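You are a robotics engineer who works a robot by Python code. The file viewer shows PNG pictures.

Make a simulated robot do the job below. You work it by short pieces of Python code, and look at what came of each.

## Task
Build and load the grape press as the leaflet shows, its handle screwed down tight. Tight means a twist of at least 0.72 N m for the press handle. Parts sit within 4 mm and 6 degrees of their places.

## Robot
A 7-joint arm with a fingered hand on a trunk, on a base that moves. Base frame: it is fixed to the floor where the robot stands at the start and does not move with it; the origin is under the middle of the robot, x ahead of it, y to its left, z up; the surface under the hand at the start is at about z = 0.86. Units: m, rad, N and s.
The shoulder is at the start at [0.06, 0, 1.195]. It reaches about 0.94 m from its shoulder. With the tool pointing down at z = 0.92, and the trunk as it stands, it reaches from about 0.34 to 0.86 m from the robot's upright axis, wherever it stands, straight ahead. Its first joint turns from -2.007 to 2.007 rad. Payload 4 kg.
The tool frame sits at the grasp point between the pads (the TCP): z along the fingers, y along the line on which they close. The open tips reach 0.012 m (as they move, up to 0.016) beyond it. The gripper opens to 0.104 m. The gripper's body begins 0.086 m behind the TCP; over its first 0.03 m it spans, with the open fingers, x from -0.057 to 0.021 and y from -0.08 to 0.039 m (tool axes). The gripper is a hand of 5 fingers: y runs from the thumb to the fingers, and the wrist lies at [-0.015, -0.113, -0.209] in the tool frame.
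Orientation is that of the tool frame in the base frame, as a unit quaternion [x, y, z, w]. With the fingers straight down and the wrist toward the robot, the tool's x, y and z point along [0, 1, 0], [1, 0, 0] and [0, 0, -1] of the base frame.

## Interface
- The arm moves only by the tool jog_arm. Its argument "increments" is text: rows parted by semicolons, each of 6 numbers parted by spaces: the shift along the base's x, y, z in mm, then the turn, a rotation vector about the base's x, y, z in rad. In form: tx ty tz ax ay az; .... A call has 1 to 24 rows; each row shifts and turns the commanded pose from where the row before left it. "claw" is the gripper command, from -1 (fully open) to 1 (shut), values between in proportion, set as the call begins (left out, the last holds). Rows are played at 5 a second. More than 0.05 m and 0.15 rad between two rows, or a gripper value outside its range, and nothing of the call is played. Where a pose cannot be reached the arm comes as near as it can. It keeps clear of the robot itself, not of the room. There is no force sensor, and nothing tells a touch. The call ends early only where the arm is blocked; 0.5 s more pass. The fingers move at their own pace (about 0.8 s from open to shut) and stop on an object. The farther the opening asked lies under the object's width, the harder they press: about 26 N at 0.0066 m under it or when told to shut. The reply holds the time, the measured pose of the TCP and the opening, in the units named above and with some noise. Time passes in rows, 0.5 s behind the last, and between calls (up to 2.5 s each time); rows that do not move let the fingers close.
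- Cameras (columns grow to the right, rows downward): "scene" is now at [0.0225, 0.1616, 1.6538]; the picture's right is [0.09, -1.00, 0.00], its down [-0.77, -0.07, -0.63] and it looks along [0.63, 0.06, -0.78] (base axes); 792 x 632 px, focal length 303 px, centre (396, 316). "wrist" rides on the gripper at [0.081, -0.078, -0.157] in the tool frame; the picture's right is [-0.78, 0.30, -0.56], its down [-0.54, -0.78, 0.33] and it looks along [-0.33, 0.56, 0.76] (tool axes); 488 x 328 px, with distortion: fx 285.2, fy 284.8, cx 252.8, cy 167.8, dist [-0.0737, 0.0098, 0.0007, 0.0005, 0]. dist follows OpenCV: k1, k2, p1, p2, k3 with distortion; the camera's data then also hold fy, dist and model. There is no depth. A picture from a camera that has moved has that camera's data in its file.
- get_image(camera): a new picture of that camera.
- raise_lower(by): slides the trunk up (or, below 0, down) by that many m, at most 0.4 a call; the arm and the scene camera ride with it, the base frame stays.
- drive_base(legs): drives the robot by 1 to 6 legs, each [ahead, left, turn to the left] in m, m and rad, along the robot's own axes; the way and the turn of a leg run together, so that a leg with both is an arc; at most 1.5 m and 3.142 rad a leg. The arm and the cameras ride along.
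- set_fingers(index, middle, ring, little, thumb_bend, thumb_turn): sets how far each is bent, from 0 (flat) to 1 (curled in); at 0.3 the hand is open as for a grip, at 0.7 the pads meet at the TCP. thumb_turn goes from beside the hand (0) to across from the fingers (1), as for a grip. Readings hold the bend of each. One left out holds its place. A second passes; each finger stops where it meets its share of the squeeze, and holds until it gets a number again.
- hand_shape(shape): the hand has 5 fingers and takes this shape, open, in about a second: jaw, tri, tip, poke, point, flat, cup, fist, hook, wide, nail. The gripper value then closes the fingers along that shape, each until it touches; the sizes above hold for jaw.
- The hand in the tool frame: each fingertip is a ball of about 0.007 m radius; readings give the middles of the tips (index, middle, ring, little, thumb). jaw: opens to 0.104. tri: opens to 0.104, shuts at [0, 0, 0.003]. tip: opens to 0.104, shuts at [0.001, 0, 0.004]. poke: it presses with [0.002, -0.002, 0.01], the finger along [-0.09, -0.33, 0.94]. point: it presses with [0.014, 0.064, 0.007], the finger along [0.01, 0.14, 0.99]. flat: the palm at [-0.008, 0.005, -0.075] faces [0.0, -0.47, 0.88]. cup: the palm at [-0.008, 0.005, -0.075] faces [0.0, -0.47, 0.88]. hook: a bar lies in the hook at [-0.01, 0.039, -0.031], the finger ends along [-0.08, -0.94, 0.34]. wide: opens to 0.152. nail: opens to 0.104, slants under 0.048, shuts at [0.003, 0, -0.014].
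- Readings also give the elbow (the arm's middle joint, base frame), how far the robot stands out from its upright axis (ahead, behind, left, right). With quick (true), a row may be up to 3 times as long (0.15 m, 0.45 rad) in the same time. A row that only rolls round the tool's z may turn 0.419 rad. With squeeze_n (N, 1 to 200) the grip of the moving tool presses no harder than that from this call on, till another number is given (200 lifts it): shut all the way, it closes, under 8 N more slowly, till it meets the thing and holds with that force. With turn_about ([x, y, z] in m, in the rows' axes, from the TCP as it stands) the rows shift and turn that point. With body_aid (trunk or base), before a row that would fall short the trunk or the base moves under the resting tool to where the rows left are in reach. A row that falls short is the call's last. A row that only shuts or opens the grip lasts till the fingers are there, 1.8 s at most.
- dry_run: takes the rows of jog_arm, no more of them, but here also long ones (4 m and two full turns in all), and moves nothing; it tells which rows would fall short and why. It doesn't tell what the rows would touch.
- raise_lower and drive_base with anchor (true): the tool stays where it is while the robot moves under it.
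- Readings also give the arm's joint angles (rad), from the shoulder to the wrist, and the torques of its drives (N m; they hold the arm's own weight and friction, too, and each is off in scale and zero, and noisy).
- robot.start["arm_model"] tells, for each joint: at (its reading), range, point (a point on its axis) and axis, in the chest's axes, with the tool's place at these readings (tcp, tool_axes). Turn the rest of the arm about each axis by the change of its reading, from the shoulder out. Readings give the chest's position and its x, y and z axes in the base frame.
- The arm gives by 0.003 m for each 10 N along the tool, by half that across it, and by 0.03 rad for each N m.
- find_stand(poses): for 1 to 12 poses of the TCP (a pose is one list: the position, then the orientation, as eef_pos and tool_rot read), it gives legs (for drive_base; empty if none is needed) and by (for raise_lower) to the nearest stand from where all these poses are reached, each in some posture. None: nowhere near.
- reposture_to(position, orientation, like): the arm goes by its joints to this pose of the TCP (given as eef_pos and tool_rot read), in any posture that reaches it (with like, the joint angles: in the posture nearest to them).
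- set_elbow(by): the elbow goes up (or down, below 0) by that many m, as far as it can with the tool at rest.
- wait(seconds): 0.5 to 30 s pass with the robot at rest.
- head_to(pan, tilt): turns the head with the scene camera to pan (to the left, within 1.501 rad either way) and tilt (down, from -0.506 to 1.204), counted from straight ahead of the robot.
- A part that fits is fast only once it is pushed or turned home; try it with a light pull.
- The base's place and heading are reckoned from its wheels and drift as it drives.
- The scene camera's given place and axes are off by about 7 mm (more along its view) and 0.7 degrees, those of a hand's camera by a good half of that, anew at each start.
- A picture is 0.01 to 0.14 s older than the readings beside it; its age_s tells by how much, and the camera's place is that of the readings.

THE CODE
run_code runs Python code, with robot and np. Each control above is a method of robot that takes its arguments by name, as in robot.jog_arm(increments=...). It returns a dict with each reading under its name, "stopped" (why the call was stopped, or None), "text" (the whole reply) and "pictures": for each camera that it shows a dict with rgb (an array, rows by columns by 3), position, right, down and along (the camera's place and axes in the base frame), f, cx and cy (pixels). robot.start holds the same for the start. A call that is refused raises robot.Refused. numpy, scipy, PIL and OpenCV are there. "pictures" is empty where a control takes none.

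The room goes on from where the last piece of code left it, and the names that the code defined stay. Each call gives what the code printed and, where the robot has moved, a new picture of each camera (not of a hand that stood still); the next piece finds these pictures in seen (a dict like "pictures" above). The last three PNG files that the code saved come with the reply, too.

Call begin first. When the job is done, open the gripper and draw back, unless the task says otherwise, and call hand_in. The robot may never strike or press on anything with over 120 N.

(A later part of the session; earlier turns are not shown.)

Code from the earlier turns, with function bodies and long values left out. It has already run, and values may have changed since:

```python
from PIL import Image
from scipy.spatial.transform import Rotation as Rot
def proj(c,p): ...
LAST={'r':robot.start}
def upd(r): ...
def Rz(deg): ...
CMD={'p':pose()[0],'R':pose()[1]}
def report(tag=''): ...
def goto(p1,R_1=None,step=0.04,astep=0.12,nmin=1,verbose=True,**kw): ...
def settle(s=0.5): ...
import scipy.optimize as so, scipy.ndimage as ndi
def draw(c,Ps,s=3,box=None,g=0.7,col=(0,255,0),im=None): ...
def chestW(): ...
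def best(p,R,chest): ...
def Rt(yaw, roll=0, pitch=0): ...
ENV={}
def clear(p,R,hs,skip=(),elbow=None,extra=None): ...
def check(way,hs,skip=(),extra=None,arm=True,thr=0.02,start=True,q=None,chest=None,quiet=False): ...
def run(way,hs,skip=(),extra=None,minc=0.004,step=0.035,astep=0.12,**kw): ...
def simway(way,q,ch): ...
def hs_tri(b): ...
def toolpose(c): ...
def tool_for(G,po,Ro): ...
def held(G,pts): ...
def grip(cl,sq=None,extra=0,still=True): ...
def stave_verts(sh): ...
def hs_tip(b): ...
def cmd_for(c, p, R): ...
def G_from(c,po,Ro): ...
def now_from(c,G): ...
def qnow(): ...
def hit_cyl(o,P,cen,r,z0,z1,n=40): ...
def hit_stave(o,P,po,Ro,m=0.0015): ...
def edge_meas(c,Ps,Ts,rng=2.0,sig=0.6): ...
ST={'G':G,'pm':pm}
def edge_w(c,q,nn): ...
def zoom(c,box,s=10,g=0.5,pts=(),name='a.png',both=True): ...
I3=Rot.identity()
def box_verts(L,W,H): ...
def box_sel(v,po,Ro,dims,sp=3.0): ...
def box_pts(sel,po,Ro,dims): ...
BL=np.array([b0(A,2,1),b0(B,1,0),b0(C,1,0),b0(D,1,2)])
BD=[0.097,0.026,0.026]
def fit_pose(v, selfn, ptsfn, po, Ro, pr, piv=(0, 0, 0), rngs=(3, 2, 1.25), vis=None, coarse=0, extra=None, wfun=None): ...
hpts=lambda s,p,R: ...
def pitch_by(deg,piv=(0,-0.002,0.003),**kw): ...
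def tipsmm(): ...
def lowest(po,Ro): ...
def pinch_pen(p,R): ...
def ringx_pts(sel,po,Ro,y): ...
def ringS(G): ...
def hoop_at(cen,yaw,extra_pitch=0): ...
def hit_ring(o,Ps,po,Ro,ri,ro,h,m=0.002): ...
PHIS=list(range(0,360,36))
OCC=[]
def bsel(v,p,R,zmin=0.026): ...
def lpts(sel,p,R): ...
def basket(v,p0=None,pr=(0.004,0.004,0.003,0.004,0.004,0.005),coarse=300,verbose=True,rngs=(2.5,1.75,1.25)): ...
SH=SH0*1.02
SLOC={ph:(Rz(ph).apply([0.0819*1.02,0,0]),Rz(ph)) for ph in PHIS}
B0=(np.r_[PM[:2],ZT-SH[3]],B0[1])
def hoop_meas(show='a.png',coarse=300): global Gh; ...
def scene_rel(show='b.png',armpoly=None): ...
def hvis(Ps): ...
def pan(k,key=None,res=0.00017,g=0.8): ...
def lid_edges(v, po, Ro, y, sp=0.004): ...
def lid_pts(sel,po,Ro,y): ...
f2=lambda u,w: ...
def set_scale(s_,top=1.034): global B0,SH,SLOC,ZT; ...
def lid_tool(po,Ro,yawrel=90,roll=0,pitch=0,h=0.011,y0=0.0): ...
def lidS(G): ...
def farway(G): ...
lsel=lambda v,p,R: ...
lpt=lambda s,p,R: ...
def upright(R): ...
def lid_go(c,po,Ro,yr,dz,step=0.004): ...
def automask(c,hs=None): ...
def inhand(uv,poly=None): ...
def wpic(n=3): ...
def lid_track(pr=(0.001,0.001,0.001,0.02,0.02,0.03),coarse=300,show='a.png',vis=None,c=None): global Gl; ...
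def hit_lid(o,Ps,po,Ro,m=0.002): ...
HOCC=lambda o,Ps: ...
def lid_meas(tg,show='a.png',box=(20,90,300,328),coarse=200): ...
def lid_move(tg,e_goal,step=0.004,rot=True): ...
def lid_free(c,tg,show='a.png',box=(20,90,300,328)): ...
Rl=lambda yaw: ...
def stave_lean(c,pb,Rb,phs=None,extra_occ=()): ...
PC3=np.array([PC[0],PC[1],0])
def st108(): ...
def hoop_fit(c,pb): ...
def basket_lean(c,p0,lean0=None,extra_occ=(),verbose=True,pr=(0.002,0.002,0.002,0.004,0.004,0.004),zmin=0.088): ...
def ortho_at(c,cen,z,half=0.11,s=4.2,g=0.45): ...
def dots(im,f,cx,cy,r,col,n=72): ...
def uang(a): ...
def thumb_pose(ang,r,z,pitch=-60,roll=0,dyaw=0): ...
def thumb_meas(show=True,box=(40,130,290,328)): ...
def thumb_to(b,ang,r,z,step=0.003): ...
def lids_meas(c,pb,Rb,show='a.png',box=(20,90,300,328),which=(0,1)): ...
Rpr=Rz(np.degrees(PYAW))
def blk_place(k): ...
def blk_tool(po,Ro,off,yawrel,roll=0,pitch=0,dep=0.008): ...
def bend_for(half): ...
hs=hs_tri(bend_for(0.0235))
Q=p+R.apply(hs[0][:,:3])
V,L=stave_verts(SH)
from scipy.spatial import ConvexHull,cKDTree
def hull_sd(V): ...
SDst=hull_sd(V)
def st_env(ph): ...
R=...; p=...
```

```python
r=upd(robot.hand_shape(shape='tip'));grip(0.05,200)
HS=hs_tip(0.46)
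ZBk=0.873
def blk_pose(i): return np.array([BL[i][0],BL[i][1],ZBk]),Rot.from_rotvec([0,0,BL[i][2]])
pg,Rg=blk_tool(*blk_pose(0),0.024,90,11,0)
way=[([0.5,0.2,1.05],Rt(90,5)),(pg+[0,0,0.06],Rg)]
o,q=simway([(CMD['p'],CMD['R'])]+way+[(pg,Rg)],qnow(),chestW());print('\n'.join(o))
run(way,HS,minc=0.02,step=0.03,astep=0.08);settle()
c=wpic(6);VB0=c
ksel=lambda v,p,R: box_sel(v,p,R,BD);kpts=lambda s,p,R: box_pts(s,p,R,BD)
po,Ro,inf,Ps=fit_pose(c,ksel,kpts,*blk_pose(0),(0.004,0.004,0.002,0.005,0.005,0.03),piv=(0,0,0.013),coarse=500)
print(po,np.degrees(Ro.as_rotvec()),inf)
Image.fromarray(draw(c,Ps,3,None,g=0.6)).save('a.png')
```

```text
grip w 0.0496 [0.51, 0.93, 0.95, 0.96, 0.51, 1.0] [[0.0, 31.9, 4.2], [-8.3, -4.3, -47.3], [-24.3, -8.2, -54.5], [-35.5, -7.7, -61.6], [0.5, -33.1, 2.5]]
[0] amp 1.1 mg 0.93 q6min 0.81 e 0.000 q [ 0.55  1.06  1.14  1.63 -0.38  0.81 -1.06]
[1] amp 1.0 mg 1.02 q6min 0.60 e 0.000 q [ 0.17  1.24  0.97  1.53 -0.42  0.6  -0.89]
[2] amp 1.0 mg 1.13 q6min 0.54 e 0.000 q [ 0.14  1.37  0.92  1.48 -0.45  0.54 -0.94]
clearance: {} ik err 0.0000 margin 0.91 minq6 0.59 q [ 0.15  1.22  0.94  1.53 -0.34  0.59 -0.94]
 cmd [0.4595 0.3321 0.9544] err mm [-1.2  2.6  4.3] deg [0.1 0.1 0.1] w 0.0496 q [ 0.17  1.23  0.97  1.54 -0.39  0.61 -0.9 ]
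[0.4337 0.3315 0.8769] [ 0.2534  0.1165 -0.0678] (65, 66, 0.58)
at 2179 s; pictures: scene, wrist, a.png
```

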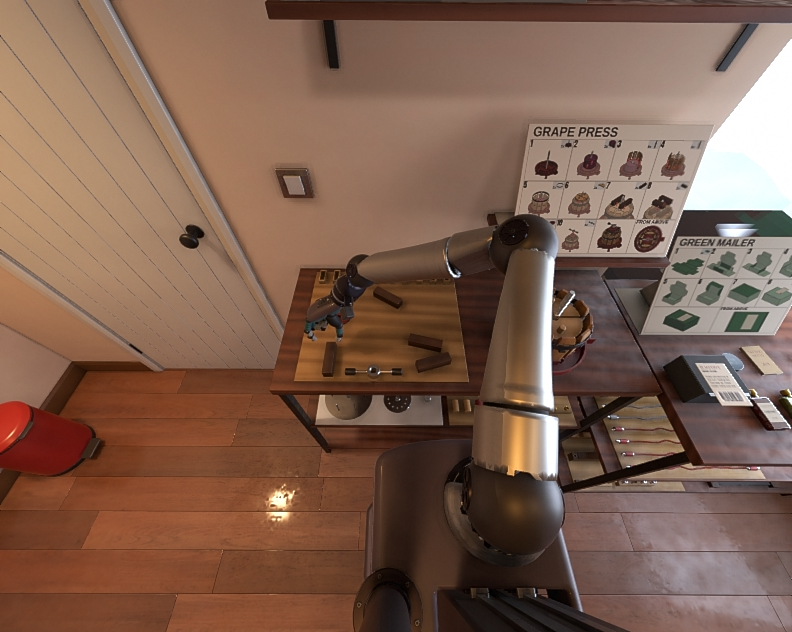

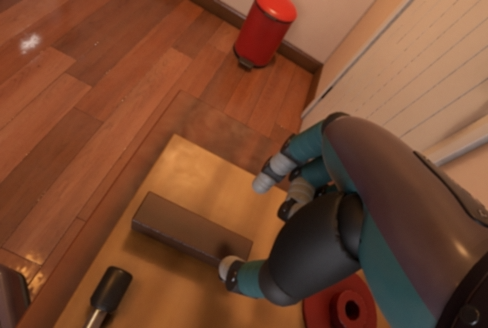

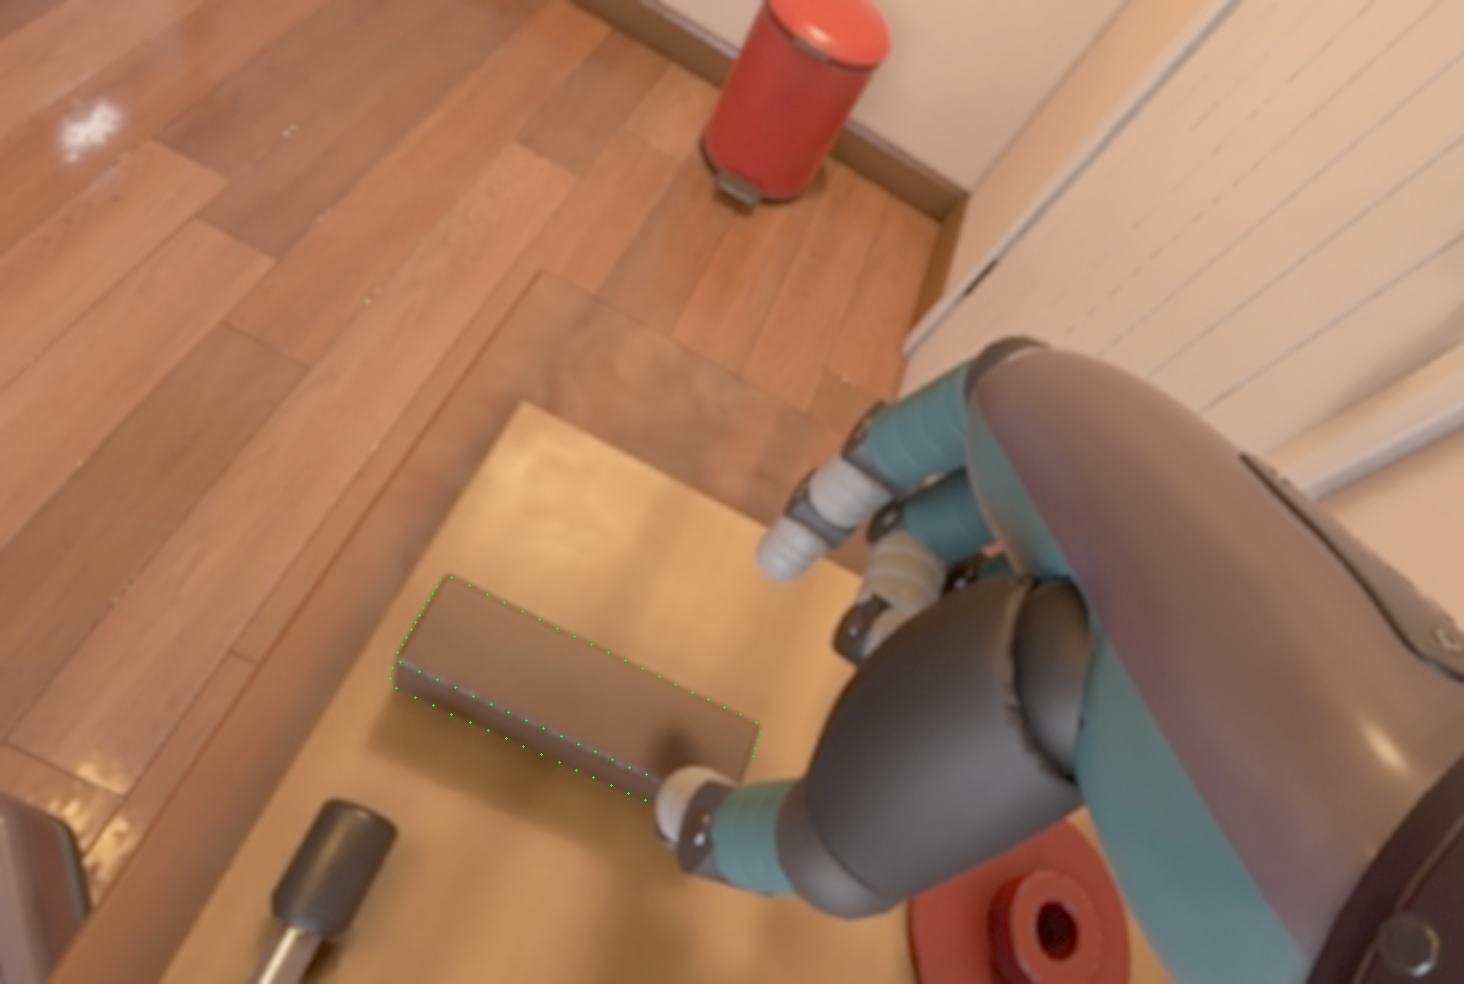

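```python
pg,Rg=blk_tool(po,upright(Ro),0.024,90,11,0);pc,_=cmd_for(c,pg,Rg)
goto(pc+[0,0,0.012],Rg,step=0.008,astep=0.03,verbose=False);settle()
c=wpic(6);VB1=c
def fit_dims(views,po,Ro,dims):
    x=np.r_[po,Ro.as_rotvec()[2],dims];x0=x.copy()
    for rng in (2.5,1.5,1.25):
        M=[]
        for v in views:
            R=Rot.from_rotvec([0,0,x[3]]);s=box_sel(v,x[:3],R,x[4:]);Ps,Ts=box_pts(s,x[:3],R,x[4:]);k=~inhand(proj(v,Ps));s=s[k];Ps,Ts=Ps[k],Ts[k]
            q,nn,ok,w=edge_meas(v,Ps,Ts,rng);M.append((v,s[ok],q[ok],nn[ok],np.clip(edge_w(v,q,nn)/20,0,1)[ok]))
        def res(y):
            o=[]
            for v,s,q,nn,w in M:
                e=((proj(v,box_pts(s,y[:3],Rot.from_rotvec([0,0,y[3]]),y[4:])[0])-q)*nn).sum(1)/0.5;o.append(w*e/np.sqrt(np.sqrt(1+e*e/4)))
            return np.r_[np.concatenate(o),(y-x0)/[0.01,0.01,0.002,0.1,0.004,0.003,0.003]]
        s_=so.least_squares(res,x,x_scale=0.001);x=s_.x
    print(np.round(x,4),np.round(np.sqrt(np.mean(s_.fun**2)),2));return x
for vs in ([VB0],[VB1],[VB0,VB1]): x=fit_dims(vs,np.r_[po[:2],0.875],upright(Ro),BD)
R_=Rot.from_rotvec([0,0,x[3]]);Ps=box_pts(box_sel(c,x[:3],R_,x[4:]),x[:3],R_,x[4:])[0]
zoom(c,(110,140,310,290),4.8,0.6,[(Ps,(0,255,0))],name='a.png')
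```

```text
[ 0.4338  0.3324  0.8751 -0.0098  0.0976  0.0275  0.025 ] 0.36
[ 0.4338  0.3329  0.875  -0.0138  0.097   0.0272  0.0247] 0.45
[ 0.4336  0.3315  0.8785 -0.0122  0.0961  0.0269  0.0243] 0.57
at 2181 s; pictures: scene, wrist, a.png
```

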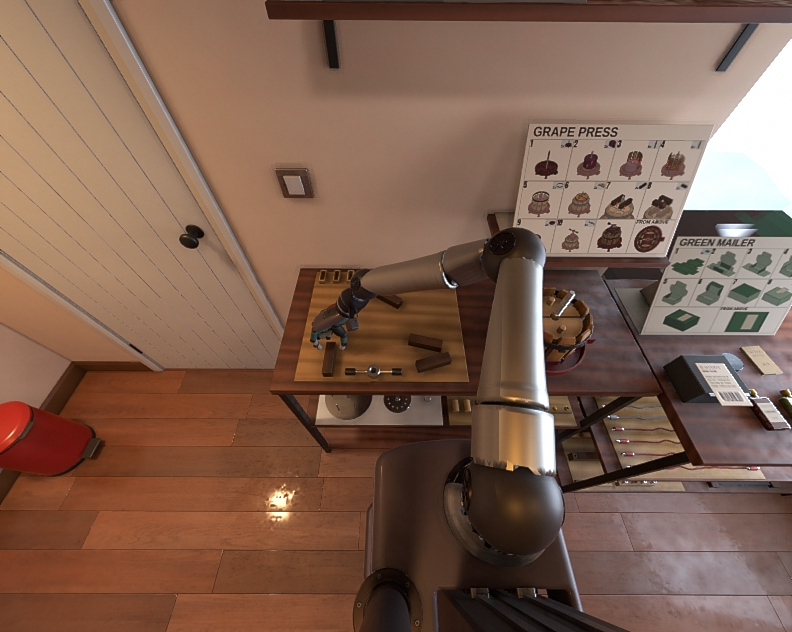

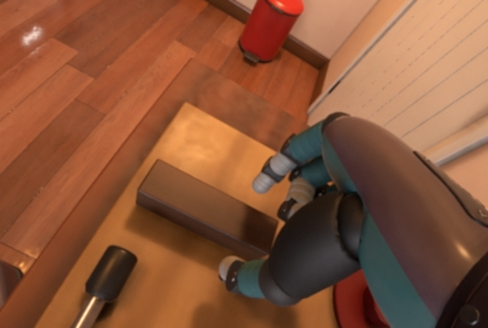

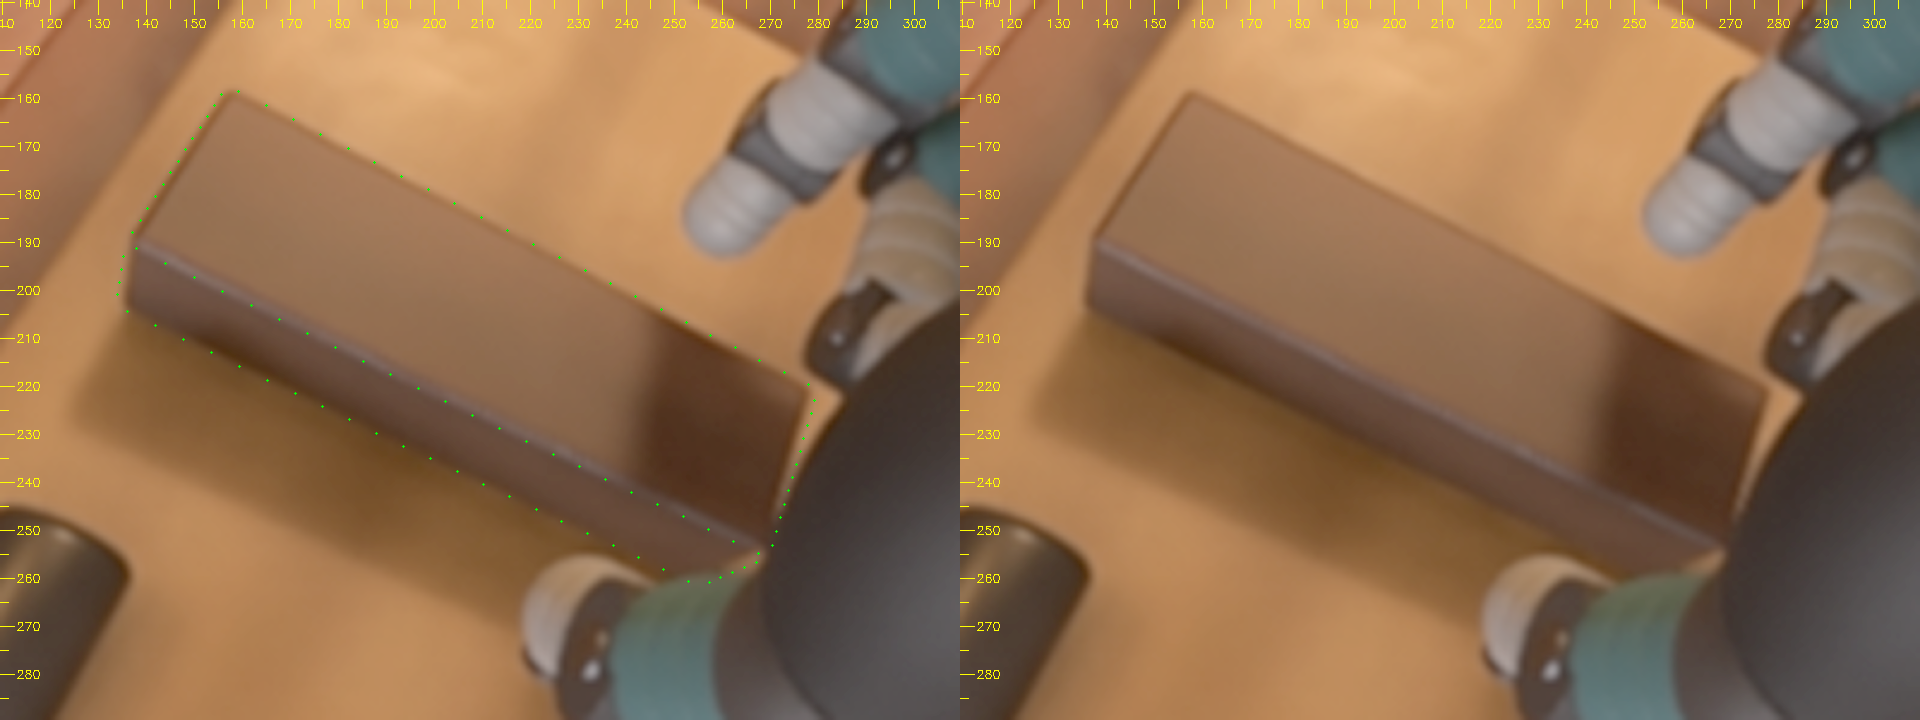

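```python
BD[:]=[0.0968,0.0268,0.0252]
def blk_fit(c,po,Ro,pr=(0.003,0.003,0.001,0.003,0.003,0.02),vis=None,extra=None,coarse=300,piv=(0,0,0.013),verbose=True):
    po,Ro,inf,Ps=fit_pose(c,ksel,kpts,po,Ro,pr,piv=piv,coarse=coarse,vis=vis,extra=extra,rngs=(2.5,1.75,1.25))
    if verbose: print('  block',np.round(po,4),'axis elev %.1f roll %.1f yaw %.1f'%(np.degrees(np.arcsin(Ro.apply([1,0,0])[2])),np.degrees(np.arcsin(Ro.apply([0,1,0])[2])),np.degrees(np.arctan2(*Ro.apply([1,0,0])[[1,0]]))),inf)
    return po,Ro,Ps
po,Ro,Ps=blk_fit(c,np.r_[x[:2],0.875],R_)
pg,Rg=blk_tool(po,upright(Ro),0.024,90,11,0);pc,_=cmd_for(c,pg,Rg);print(pc-CMD['p'])
goto(pc,Rg,step=0.003,astep=0.03,verbose=False);settle()
c=wpic(4);po,Ro,Ps=blk_fit(c,po,Ro);G=G_from(c,po,Ro)
pt,Rt_=toolpose(c);print('tcp in block',Ro.inv().apply(pt+Rt_.apply([0,0,0.0035])-po)*1000)
grip(0.42,10,still=False);settle();grip(1,10)
Gb=G
def blk_track(pr=(0.001,0.001,0.001,0.02,0.05,0.02),show='a.png',vis=None,c=None,coarse=300):
    global Gb
    c=wpic(4) if c is None else c;pt,Rt_=toolpose(c);k=Gb[1].inv().apply(np.array([0,0,0.0035])-Gb[0])
    po,Ro,Ps=blk_fit(c,*now_from(c,Gb),pr,piv=k,vis=vis,coarse=coarse);Gb=G_from(c,po,Ro);ST.update(c=c,po=po,Ro=Ro,Ph=Ps)
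    print('   t',LAST['r']['time'],'pinch point in block',np.round(Gb[1].inv().apply(np.array([0,0,0.0035])-Gb[0])*1000,1))
    if show: Image.fromarray(draw(c,Ps,3,None,g=0.6)).save(show)
blk_track(show=None)
goto(CMD['p']+[0,0,0.015],step=0.002,verbose=False);settle()
blk_track(show=None);settle(3);blk_track()
```

```text
block [0.434  0.3323 0.876 ] axis elev 0.0 roll 0.2 yaw -0.8 (73, 77, 0.29)
[-0.0005  0.001  -0.0134]
  block [0.433  0.3317 0.8771] axis elev 0.1 roll 0.3 yaw -0.5 (79, 80, 0.28)
tcp in block [22.8628 -0.1585 18.3056]
grip w 0.0288 [0.57, 0.93, 0.95, 0.96, 0.59, 1.0] [[0.6, 23.2, 3.8], [-8.3, -4.3, -47.3], [-24.3, -8.2, -54.5], [-35.5, -7.7, -61.6], [0.0, -23.7, 2.2]]
grip w 0.0232 [0.61, 1.0, 1.0, 1.0, 0.61, 1.0] [[-0.4, 17.7, 3.7], [-8.1, -1.3, -58.4], [-24.9, -3.9, -65.9], [-36.8, -5.4, -70.2], [0.1, -20.3, 3.4]]
  block [0.4334 0.3294 0.8774] axis elev 0.5 roll 0.8 yaw -1.4 (67, 67, 0.26)
   t 2188.2 pinch point in block [22.6  2.6 17.7]
  block [0.4371 0.3296 0.8924] axis elev 3.6 roll 0.5 yaw -1.8 (66, 66, 0.23)
   t 2190.7 pinch point in block [22.2  3.1 16.7]
  block [0.4372 0.3294 0.8927] axis elev 4.1 roll 0.6 yaw -2.0 (66, 66, 0.22)
   t 2193.7 pinch point in block [22.1  3.4 16.1]
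at 2194 s; pictures: scene, wrist, a.png
```

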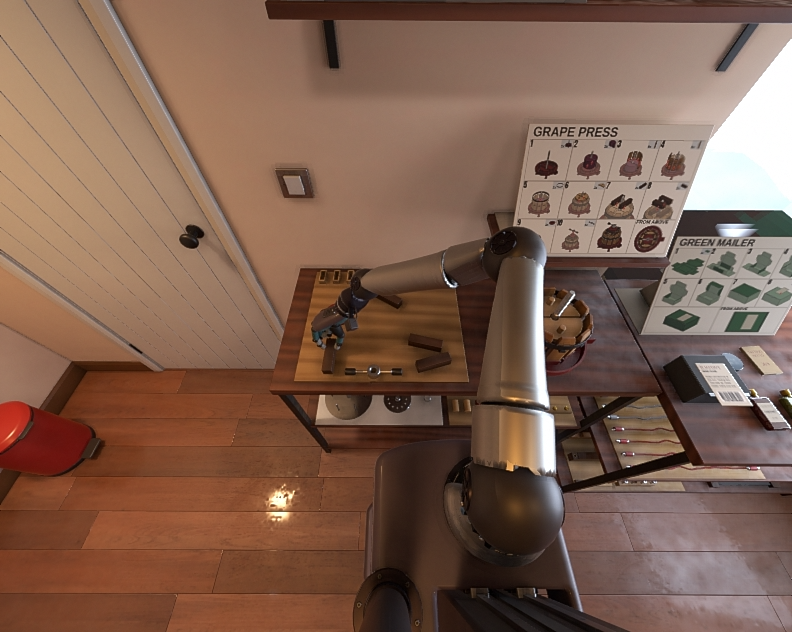

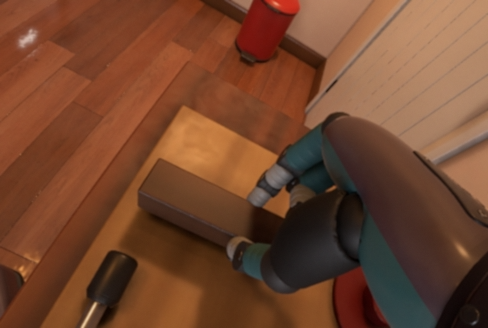

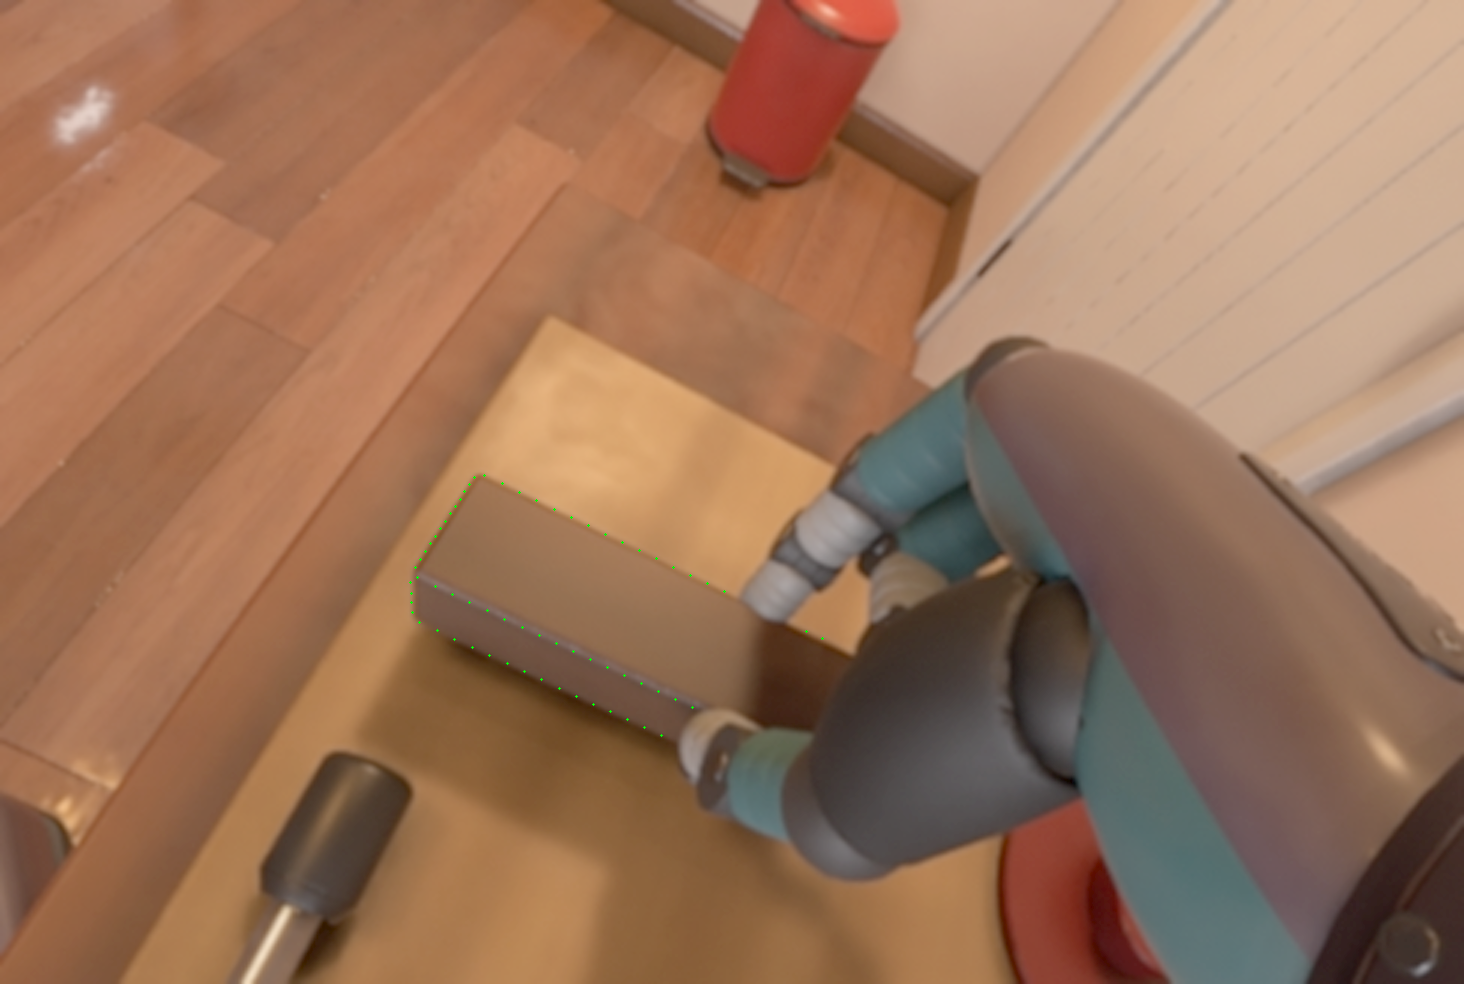

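```python
ENV.pop('b0',None)
YC=[-0.0012]
def blk_track(pr=(0.001,0.001,0.001,0.02,0.05,0.02),show='a.png',vis=None,c=None,coarse=300):
    global Gb
    c=wpic(4) if c is None else c;pt,Rt_=toolpose(c);k=Gb[1].inv().apply(np.array([0,0,0.0035])-Gb[0])
    pin=pt+Rt_.apply([0,YC[0],0.0035]);ax=ST.get('ax',1)
    ex=lambda p,R: [R.inv().apply(pin-p)[ax]/0.0002]
    po,Ro,Ps=blk_fit(c,*now_from(c,Gb),pr,piv=k,vis=vis,coarse=coarse,extra=ex);Gb=G_from(c,po,Ro);ST.update(c=c,po=po,Ro=Ro,Ph=Ps)
    print('   t',LAST['r']['time'],'pinch point in block',np.round(Gb[1].inv().apply(np.array([0,0,0.0035])-Gb[0])*1000,1))
    if show: Image.fromarray(draw(c,Ps,3,None,g=0.6)).save(show)
ST['ax']=1
print(np.mean([np.array(settle()['fingertips'])[[0,4]] for i in range(3)],0)*1000)
blk_track(show=None)
def blkS(G): return held(G,[[x,y,z,0.007] for x in np.linspace(-0.042,0.042,13) for y in(-0.007,0.007) for z in(0.0065,0.019)])
HS=hs_tip(0.61);EX=blkS(Gb)
tg=blk_place('R');pn,Rn=tool_for(Gb,*tg);print(pn,Rn.apply([0,0,1]))
print({n:(round(float(v[0])*1000),str(v[1])) for n,v in clear(pn,Rn,HS).items() if v[0]<0.03})
way=[(CMD['p']+[0,0,0.06],CMD['R']),([0.5,0.1,1.1],Rn),([0.5,-0.15,1.15],Rn),([0.505,-0.31,1.15],Rn),(pn+[-0.003,-0.006,0.09],Rn),(pn+[0,-0.002,0.045],Rn)]
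o,q=simway([(CMD['p'],CMD['R'])]+way+[(pn,Rn)],qnow(),chestW());print('\n'.join(o))
check(way,HS,extra=EX,thr=0.04)
```

```text
[[ -0.4  17.7   3.7]
 [ -0.5 -18.6   2.6]]
  block [0.4365 0.3304 0.8906] axis elev 2.2 roll 0.4 yaw -1.0 (67, 67, 0.37)
   t 2195.2 pinch point in block [22.5  2.  19. ]
[ 0.5154 -0.3119  1.0339] [-0.2357 -0.0019 -0.9718]
{'ledge': (16, 'palm'), 'leaflet': (29, 'palm'), 'rod': (7, 'index'), 'mash': (24, 'index'), 'st0': (24, 'ring'), 'st36': (29, 'ring'), 'st252': (23, 'thumb'), 'st288': (10, 'thumb'), 'st324': (21, 'ring'), 'lidF': (12, 'index'), 'knobF': (10, 'index'), 'lidN': (11, 'index')}
[0] amp 1.0 mg 1.11 q6min 0.56 e 0.000 q [ 0.18  1.21  0.97  1.54 -0.38  0.61 -0.89]
[1] amp 1.2 mg 0.86 q6min 0.63 e 0.000 q [ 0.73  1.03  1.18  1.52 -0.27  1.15 -1.16]
[2] amp 0.9 mg 0.35 q6min 1.17 e 0.000 q [ 1.04  1.07  1.17  1.19 -0.31  1.65 -1.5 ]
[3] amp 2.0 mg 0.01 q6min 1.68 e 0.017 q [ 0.94  1.24  1.04  0.56 -0.42  2.   -1.81]
[4] amp 1.0 mg 0.01 q6min 2.00 e 0.016 q [ 0.9   1.28  0.96  0.49 -0.39  2.   -1.87]
[5] amp 0.6 mg 0.01 q6min 1.95 e 0.005 q [ 0.91  1.33  0.94  0.55 -0.4   1.95 -1.89]
[6] amp 0.7 mg 0.08 q6min 1.87 e 0.000 q [ 0.92  1.38  0.92  0.58 -0.42  1.87 -1.91]
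clearance: {'rod': (6, 'index', 5), 'table': (10, 'held', 0), 'st288': (23, 'held', 5), 'st252': (23, 'held', 5), 'st324': (24, 'held', 5), 'st216': (24, 'held', 5), 'handle': (26, 'held', 0), 'st0': (28, 'held', 5), 'st180': (28, 'held', 5), 'knobN': (32, 'held', 5), 'knobF': (33, 'held', 5), 'ledge': (35, 'little', 5)} ik err 0.0089 margin 0.01 minq6 0.55 q [ 0.86  1.28  0.67  0.55 -0.17  1.93 -1.96]
at 2195 s; pictures: scene, wrist
```

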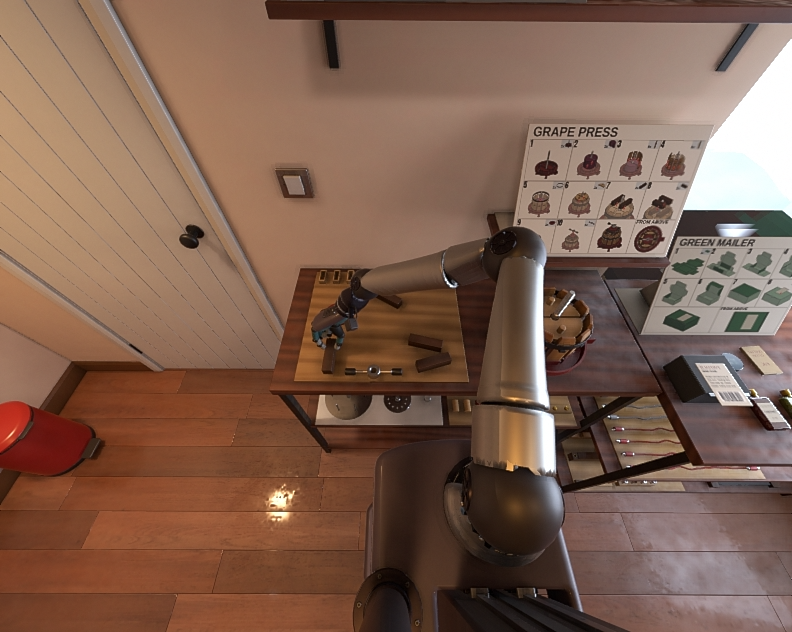

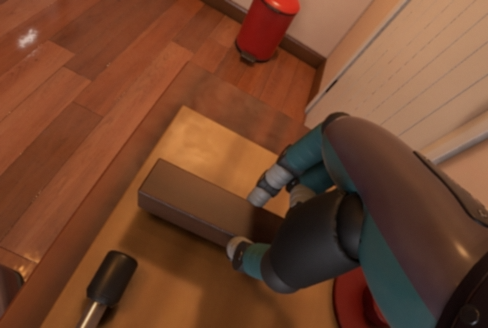

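```python
ch=chestW();print(ch)
Rn=Rpr*Rt(90,11,0);kp=Gb[1].inv().apply(np.array([0,0,0.0035])-Gb[0]);pn=tg[0]+tg[1].apply(kp)-Rn.apply([0,0,0.0035])
way=[(CMD['p']+[0,0,0.06],CMD['R']),([0.5,0.1,1.1],Rn),([0.5,-0.15,1.152],Rn),([0.505,-0.315,1.152],Rn),(pn+[0.002,-0.008,0.09],Rn),(pn+[0,-0.002,0.045],Rn)]
import copy
for dz in (0,0.08,0.15,0.22):
    ch2=(ch[0]+[0,0,dz],)+tuple(ch[1:]) if isinstance(ch,tuple) else None
    o,q=simway([(CMD['p'],CMD['R'])]+way+[(pn,Rn)],qnow(),ch2);print(dz);print('\n'.join(o[2:]))
```

```text
[0.003  0.0032 1.2265]
numpy/linalg/_linalg.py:2431: RuntimeWarning: invalid value encountered in det
  r = _umath_linalg.det(a, signature=signature)
Traceback (most recent call last):
  File "code335", line 7, in <module>
    o,q=simway([(CMD['p'],CMD['R'])]+way+[(pn,Rn)],qnow(),ch2);print(dz);print('\n'.join(o[2:]))
        ~~~~~~^^^^^^^^^^^^^^^^^^^^^^^^^^^^^^^^^^^^^^^^^^^^^^^^
  File "code43", line 8, in simway
    if k==0: q=ik(pa,Ra,ch,q,it=14)[0]
               ~~^^^^^^^^^^^^^^^^^^
  File "code24", line 17, in ik
    e=np.r_[p-pp,Rot.from_matrix(Rm@RR.T).as_rotvec()*0.3]
                 ~~~~~~~~~~~~~~~^^^^^^^^^
numpy.linalg.LinAlgError: SVD did not converge
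at 2195 s; pictures: none, as the robot has not moved
```

```python
for dz in (0,0.08,0.15,0.22):
    o,q=simway([(CMD['p'],CMD['R'])]+way+[(pn,Rn)],qnow(),ch+[0,0,dz]);print(dz);print('\n'.join(o[2:]))
print({k:v for k,v in LAST['r'].items() if k not in('text','pictures')})
```

```text
0
[2] amp 0.9 mg 0.39 q6min 1.12 e 0.000 q [ 1.08  1.06  1.2   1.22 -0.31  1.61 -1.52]
[3] amp 1.9 mg 0.01 q6min 1.64 e 0.006 q [ 0.98  1.23  1.09  0.59 -0.44  2.   -1.83]
[4] amp 1.1 mg 0.01 q6min 2.00 e 0.005 q [ 0.93  1.29  1.05  0.51 -0.45  2.   -1.87]
[5] amp 0.9 mg 0.03 q6min 1.90 e 0.000 q [ 0.97  1.33  1.04  0.62 -0.46  1.9  -1.87]
[6] amp 0.7 mg 0.13 q6min 1.83 e 0.000 q [ 0.98  1.38  1.02  0.65 -0.48  1.83 -1.9 ]
0.08
[2] amp 0.9 mg 0.53 q6min 0.99 e 0.000 q [ 1.06  1.15  1.11  1.28 -0.36  1.48 -1.58]
[3] amp 1.8 mg 0.14 q6min 1.50 e 0.000 q [ 1.01  1.31  1.03  0.68 -0.45  1.86 -1.88]
[4] amp 1.3 mg 0.14 q6min 1.87 e 0.000 q [ 0.95  1.38  1.01  0.58 -0.48  1.87 -1.92]
[5] amp 0.7 mg 0.16 q6min 1.79 e 0.000 q [ 0.97  1.43  0.99  0.63 -0.49  1.79 -1.93]
[6] amp 0.9 mg 0.23 q6min 1.74 e 0.000 q [ 0.96  1.5   0.97  0.61 -0.52  1.74 -1.96]
0.15
[2] amp 0.9 mg 0.63 q6min 0.90 e 0.000 q [ 1.04  1.25  1.03  1.29 -0.4   1.37 -1.64]
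[3] amp 1.9 mg 0.24 q6min 1.40 e 0.000 q [ 1.    1.4   0.97  0.69 -0.47  1.76 -1.93]
[4] amp 1.6 mg 0.22 q6min 1.77 e 0.000 q [ 0.94  1.48  0.95  0.57 -0.49  1.78 -1.97]
[5] amp 0.9 mg 0.24 q6min 1.72 e 0.000 q [ 0.94  1.55  0.94  0.57 -0.5   1.72 -2.  ]
[6] amp 1.3 mg 0.30 q6min 1.69 e 0.000 q [ 0.9   1.63  0.92  0.5  -0.52  1.69 -2.04]
0.22
[2] amp 0.9 mg 0.72 q6min 0.83 e 0.000 q [ 1.01  1.37  0.96  1.26 -0.45  1.29 -1.69]
[3] amp 2.1 mg 0.31 q6min 1.31 e 0.000 q [ 0.97  1.52  0.92  0.64 -0.49  1.69 -1.99]
[4] amp 2.3 mg 0.27 q6min 1.70 e 0.000 q [ 0.9   1.61  0.91  0.47 -0.5   1.73 -2.05]
[5] amp 1.2 mg 0.29 q6min 1.69 e 0.000 q [ 0.87  1.69  0.9   0.41 -0.51  1.69 -2.08]
[6] amp 2.3 mg 0.17 q6min 1.70 e 0.000 q [ 0.79  1.81  0.89  0.21 -0.52  1.72 -2.16]
{'stopped': None, 'time': 2195.2, 'eef_pos': [0.4281, 0.5434, 0.9135], 'tool_rot': [-0.195, 0.976, -0.017, -0.099], 'gripper_width': 0.0232, 'shape': 'tip', 'bend': [0.61, 1.0, 1.0, 1.0, 0.61, 1.0], 'fingertips': [[-0.0004, 0.0177, 0.0037], [-0.0081, -0.0013, -0.0584], [-0.0249, -0.0039, -0.0659], [-0.0368, -0.0054, -0.0702], [-0.0005, -0.0186, 0.0026]], 'joint angles': [0.155, 1.319, 0.93, 1.508, -0.415, 0.557, -0.941], 'joint torques': [-0.16, -13.25, 9.48, -1.73, 0.61, -0.43, -0.11], 'elbow': [0.5241, 0.1656, 1.3128], 'trunk travel left (down, up)': [-0.805, 0.185], 'robot x, y, heading': [0.1386, 0.0613, 0.409], 'stands out': [0.57, 0.276, 0.373, 0.276], 'chest position': [0.1407, 0.061, 1.2265], 'chest axes': [[0.9187, 0.3949, -0.002], [-0.3949, 0.9187, -0.0011], [0.0014, 0.0018, 1.0]], 'head pan, tilt': [0.002, 0.949]}
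at 2195 s; pictures: none, as the robot has not moved
```

```python
goto(CMD['p']+[0,0,0.02],step=0.005,verbose=False)
z0=chestW()[2];upd(robot.raise_lower(by=0.10));settle();print(chestW()[2]-z0)
CMD['p']=CMD['p']+[0,0,0.10];report()
way=[([0.5,0.1,1.1],Rn),([0.5,-0.15,1.155],Rn)]
run(way,HS,extra=EX,minc=0.015,step=0.025,astep=0.08);settle()
blk_track(show=None)
EX=blkS(Gb)
way=[([0.505,-0.322,1.155],Rn),(pn+[0.003,-0.012,0.09],Rn)]
run(way,HS,extra=EX,minc=0.008,step=0.015,astep=0.08);settle()
blk_track()
```

```text
0.09810000000000008
 cmd [0.4597 0.33   1.0281] err mm [-0.3  0.5  3.3] deg [0.3 0.5 0.1] w 0.0232 q [ 0.17  1.28  0.96  1.52 -0.42  0.58 -0.91]
clearance: {} ik err 0.0000 margin 0.57 minq6 0.57 q [ 1.04  1.13  1.02  1.29 -0.3   1.43 -1.64]
 cmd [ 0.5   -0.15   1.155] err mm [-2.1  3.1  5. ] deg [ 0.3  0.5 -0.1] w 0.0232 q [ 1.06  1.16  1.1   1.3  -0.36  1.46 -1.58]
  block [ 0.4771 -0.1479  1.1337] axis elev 6.3 roll -2.7 yaw -1.7 (66, 66, 0.22)
   t 2204.8 pinch point in block [22.6  1.2 20.2]
clearance: {'rod': (16, 'held', 0)} ik err 0.0000 margin 0.17 minq6 1.45 q [ 0.91  1.38  0.82  0.56 -0.32  1.84 -1.99]
 cmd [ 0.5183 -0.324   1.1239] err mm [-2.4  0.9  5. ] deg [ 0.3  0.5 -0.1] w 0.0232 q [ 0.94  1.4   0.98  0.56 -0.47  1.87 -1.93]
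  block [ 0.4976 -0.3232  1.1021] axis elev 8.0 roll -2.9 yaw -1.8 (65, 65, 0.2)
   t 2208.9 pinch point in block [22.7  1.1 20.3]
at 2209 s; pictures: scene, wrist, a.png
```

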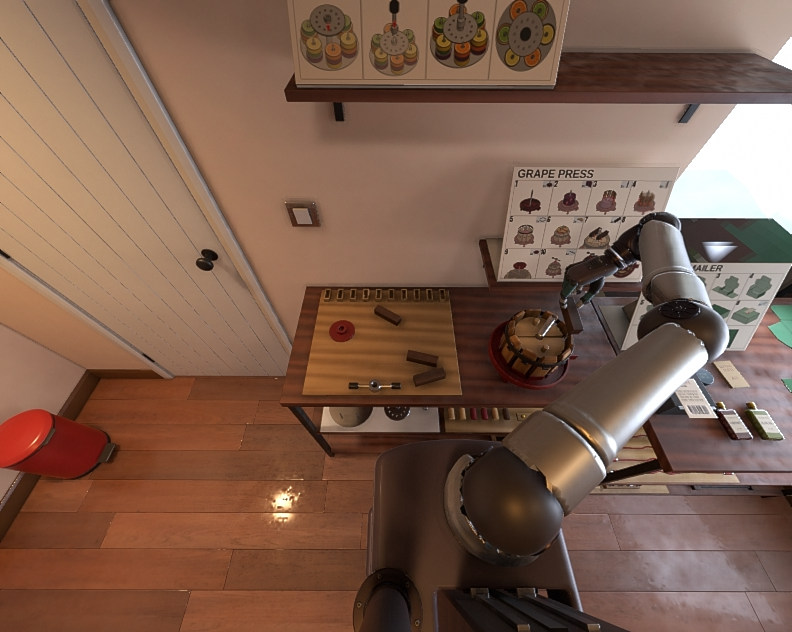

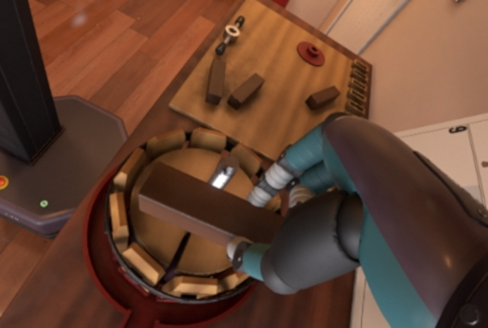

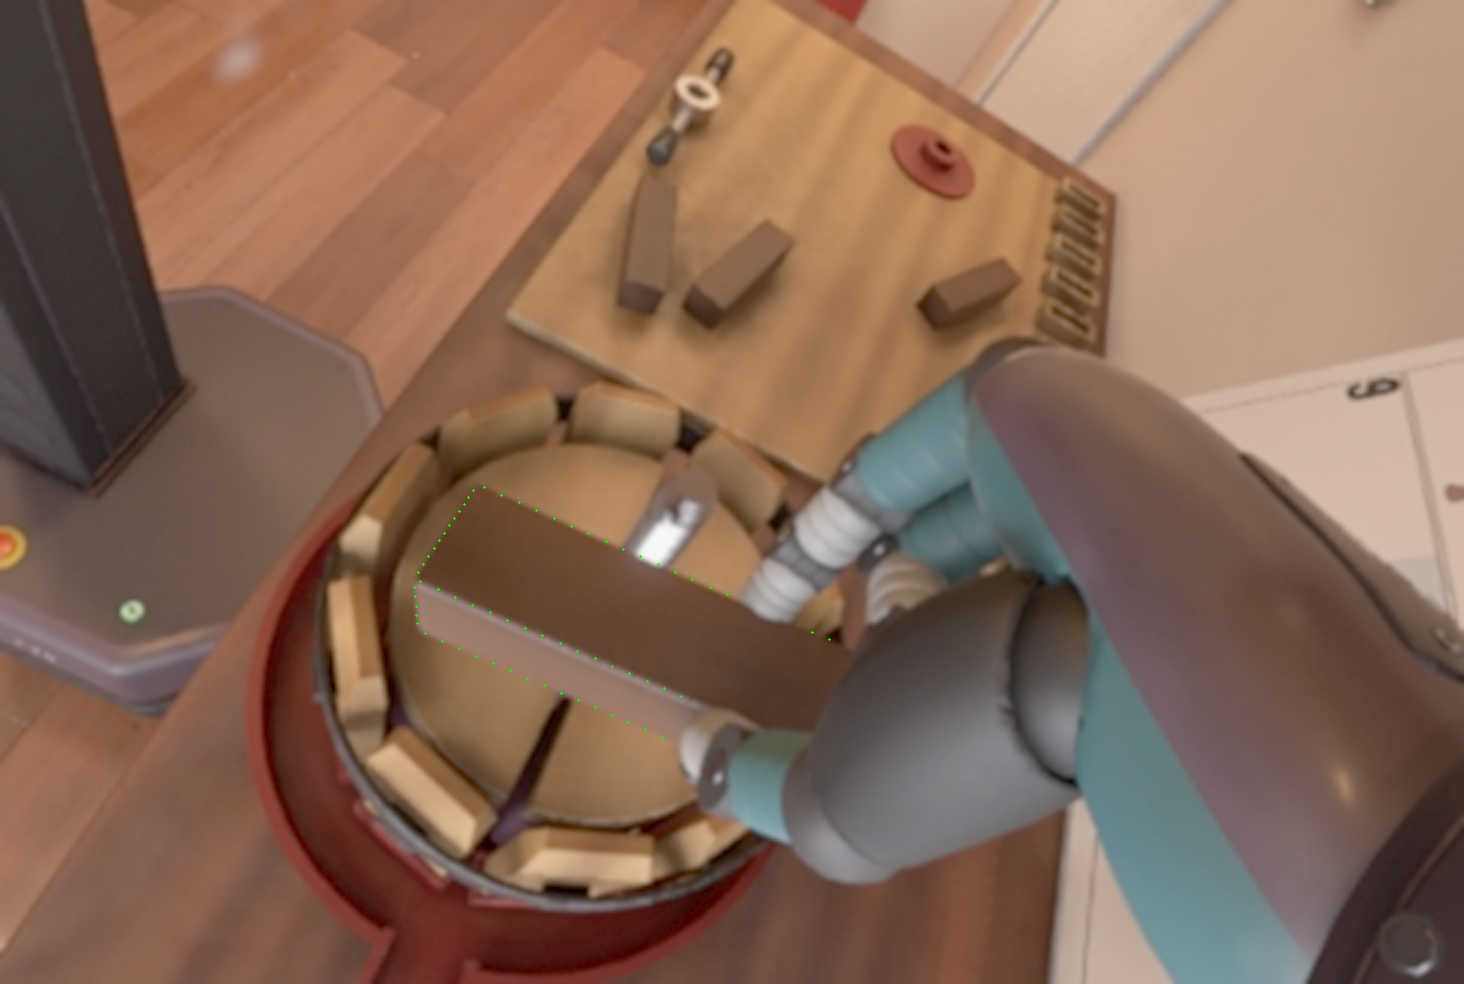

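```python
def hit_box(o,Ps,po,Ro,dims,m=0.002):
    o_=Ro.inv().apply(o-po)-[0,0,dims[2]/2];P_=Ro.inv().apply(Ps-po)-[0,0,dims[2]/2];d=P_-o_;h=np.array(dims)/2+m
    with np.errstate(divide='ignore',invalid='ignore'):
        t1=(-h-o_)/d;t2=(h-o_)/d
    tn=np.minimum(t1,t2).max(1);tf=np.maximum(t1,t2).min(1);return (tn<tf)&(tn<0.99)&(tf>0)
BLK={}
def placed_occ(skip=None): return [(lambda o,Ps,P=P: hit_box(o,Ps,P[0],P[1],BD,0.0015)) for k,P in BLK.items() if k!=skip]
def rel_place(k,pb,Rb):
    p,R=blk_place(k);dR=Rz(np.degrees((Rb*B0[1].inv()).as_rotvec()[2]));return pb+dR.apply(p-B0[0]),dR*R
def blk_vis(c,pb,skip=None):
    def vis(Ps):
        o=c['position'];ok=~hit_cyl(o,Ps,pb[:2],0.0095,1.0,1.115)
        for ph in PHIS: ok&=~hit_stave(o,Ps,pb+B0[1].apply(SLOC[ph][0]),B0[1]*SLOC[ph][1])
        for f in placed_occ(skip): ok&=~f(o,Ps)
        return ok
    return vis
def blk_meas(k,show='a.png',box=(20,70,300,328),coarse=200):
    c=wpic(4);blk_track(show=None,vis=blk_vis(c,ST['pb']),c=c,coarse=coarse)
    OCC[:]=[HOCC,lambda o,Ps: hit_box(o,Ps,ST['po'],ST['Ro'],BD)]+placed_occ()
    pb,Rb,Ps=basket(c,ST['pb'],pr=(0.003,0.003,0.002,0.003,0.003,0.004),coarse=coarse);ST['pb']=pb;ST['Rb']=Rb;OCC[:]=[HOCC]+placed_occ()
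    tp,tR=rel_place(k,pb,Rb);sg=np.sign(ST['Ro'].apply([1,0,0])@tR.apply([1,0,0]));tR=tR*Rz(0 if sg>0 else 180)
    kp=Gb[1].inv().apply(np.array([0,0,0.0035])-Gb[0]);e=ST['po']+ST['Ro'].apply(kp)-tp-tR.apply(kp)
    ax=tR.inv().apply(ST['Ro'].apply([1,0,0]));ey=np.degrees(np.arctan2(ax[1],ax[0]));low=(ST['po']+ST['Ro'].apply(box_verts(*BD)))[:,2].min()-tp[2]
    print('  pinch - place mm',np.round(e*1000,1),'yaw %.1f lowest corner %.1f'%(ey,low*1000))
    if show: zoom(c,box,3.5,0.55,[(Ps,(0,255,0)),(ST['Ph'],(0,255,255)),(box_pts(box_sel(c,tp,tR,BD),tp,tR,BD)[0],(255,0,0))],name=show)
    return e,ey
def blk_move(e,ey,goal,step=0.004,dR=None):
    dR=I3 if dR is None else dR;R=Rz(-ey)*dR*CMD['R'];goto(CMD['p']+np.array(goal)-e+CMD['R'].apply([0,0,0.0035])-R.apply([0,0,0.0035]),R,step=step,astep=0.02,verbose=False);settle()
e,ey=blk_meas('R',show=None)
blk_move(e,ey,[0.002,-0.004,0.045],step=0.006)
e,ey=blk_meas('R')
```

```text
block [ 0.4976 -0.3232  1.1021] axis elev 7.9 roll -2.9 yaw -1.8 (64, 65, 0.19)
   t 2208.9 pinch point in block [22.7  1.1 20.3]
  basket shift mm [ 1.8  3.9 -0.1] rot [ 0.6  -0.58 -0.16] (388, 443, 0.45)
  pinch - place mm [  0.8 -12.6  93.5] yaw -1.0 lowest corner 83.3
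  block [ 0.4994 -0.3149  1.054 ] axis elev 7.7 roll -3.0 yaw -0.9 (65, 65, 0.21)
   t 2211.6 pinch point in block [22.7  1.1 20.3]
  basket shift mm [ 1.8  3.2 -0.3] rot [ 0.35 -0.77 -0.24] (436, 503, 0.52)
  pinch - place mm [ 2.8 -3.2 45.5] yaw 0.0 lowest corner 35.5
at 2212 s; pictures: scene, wrist, a.png
```

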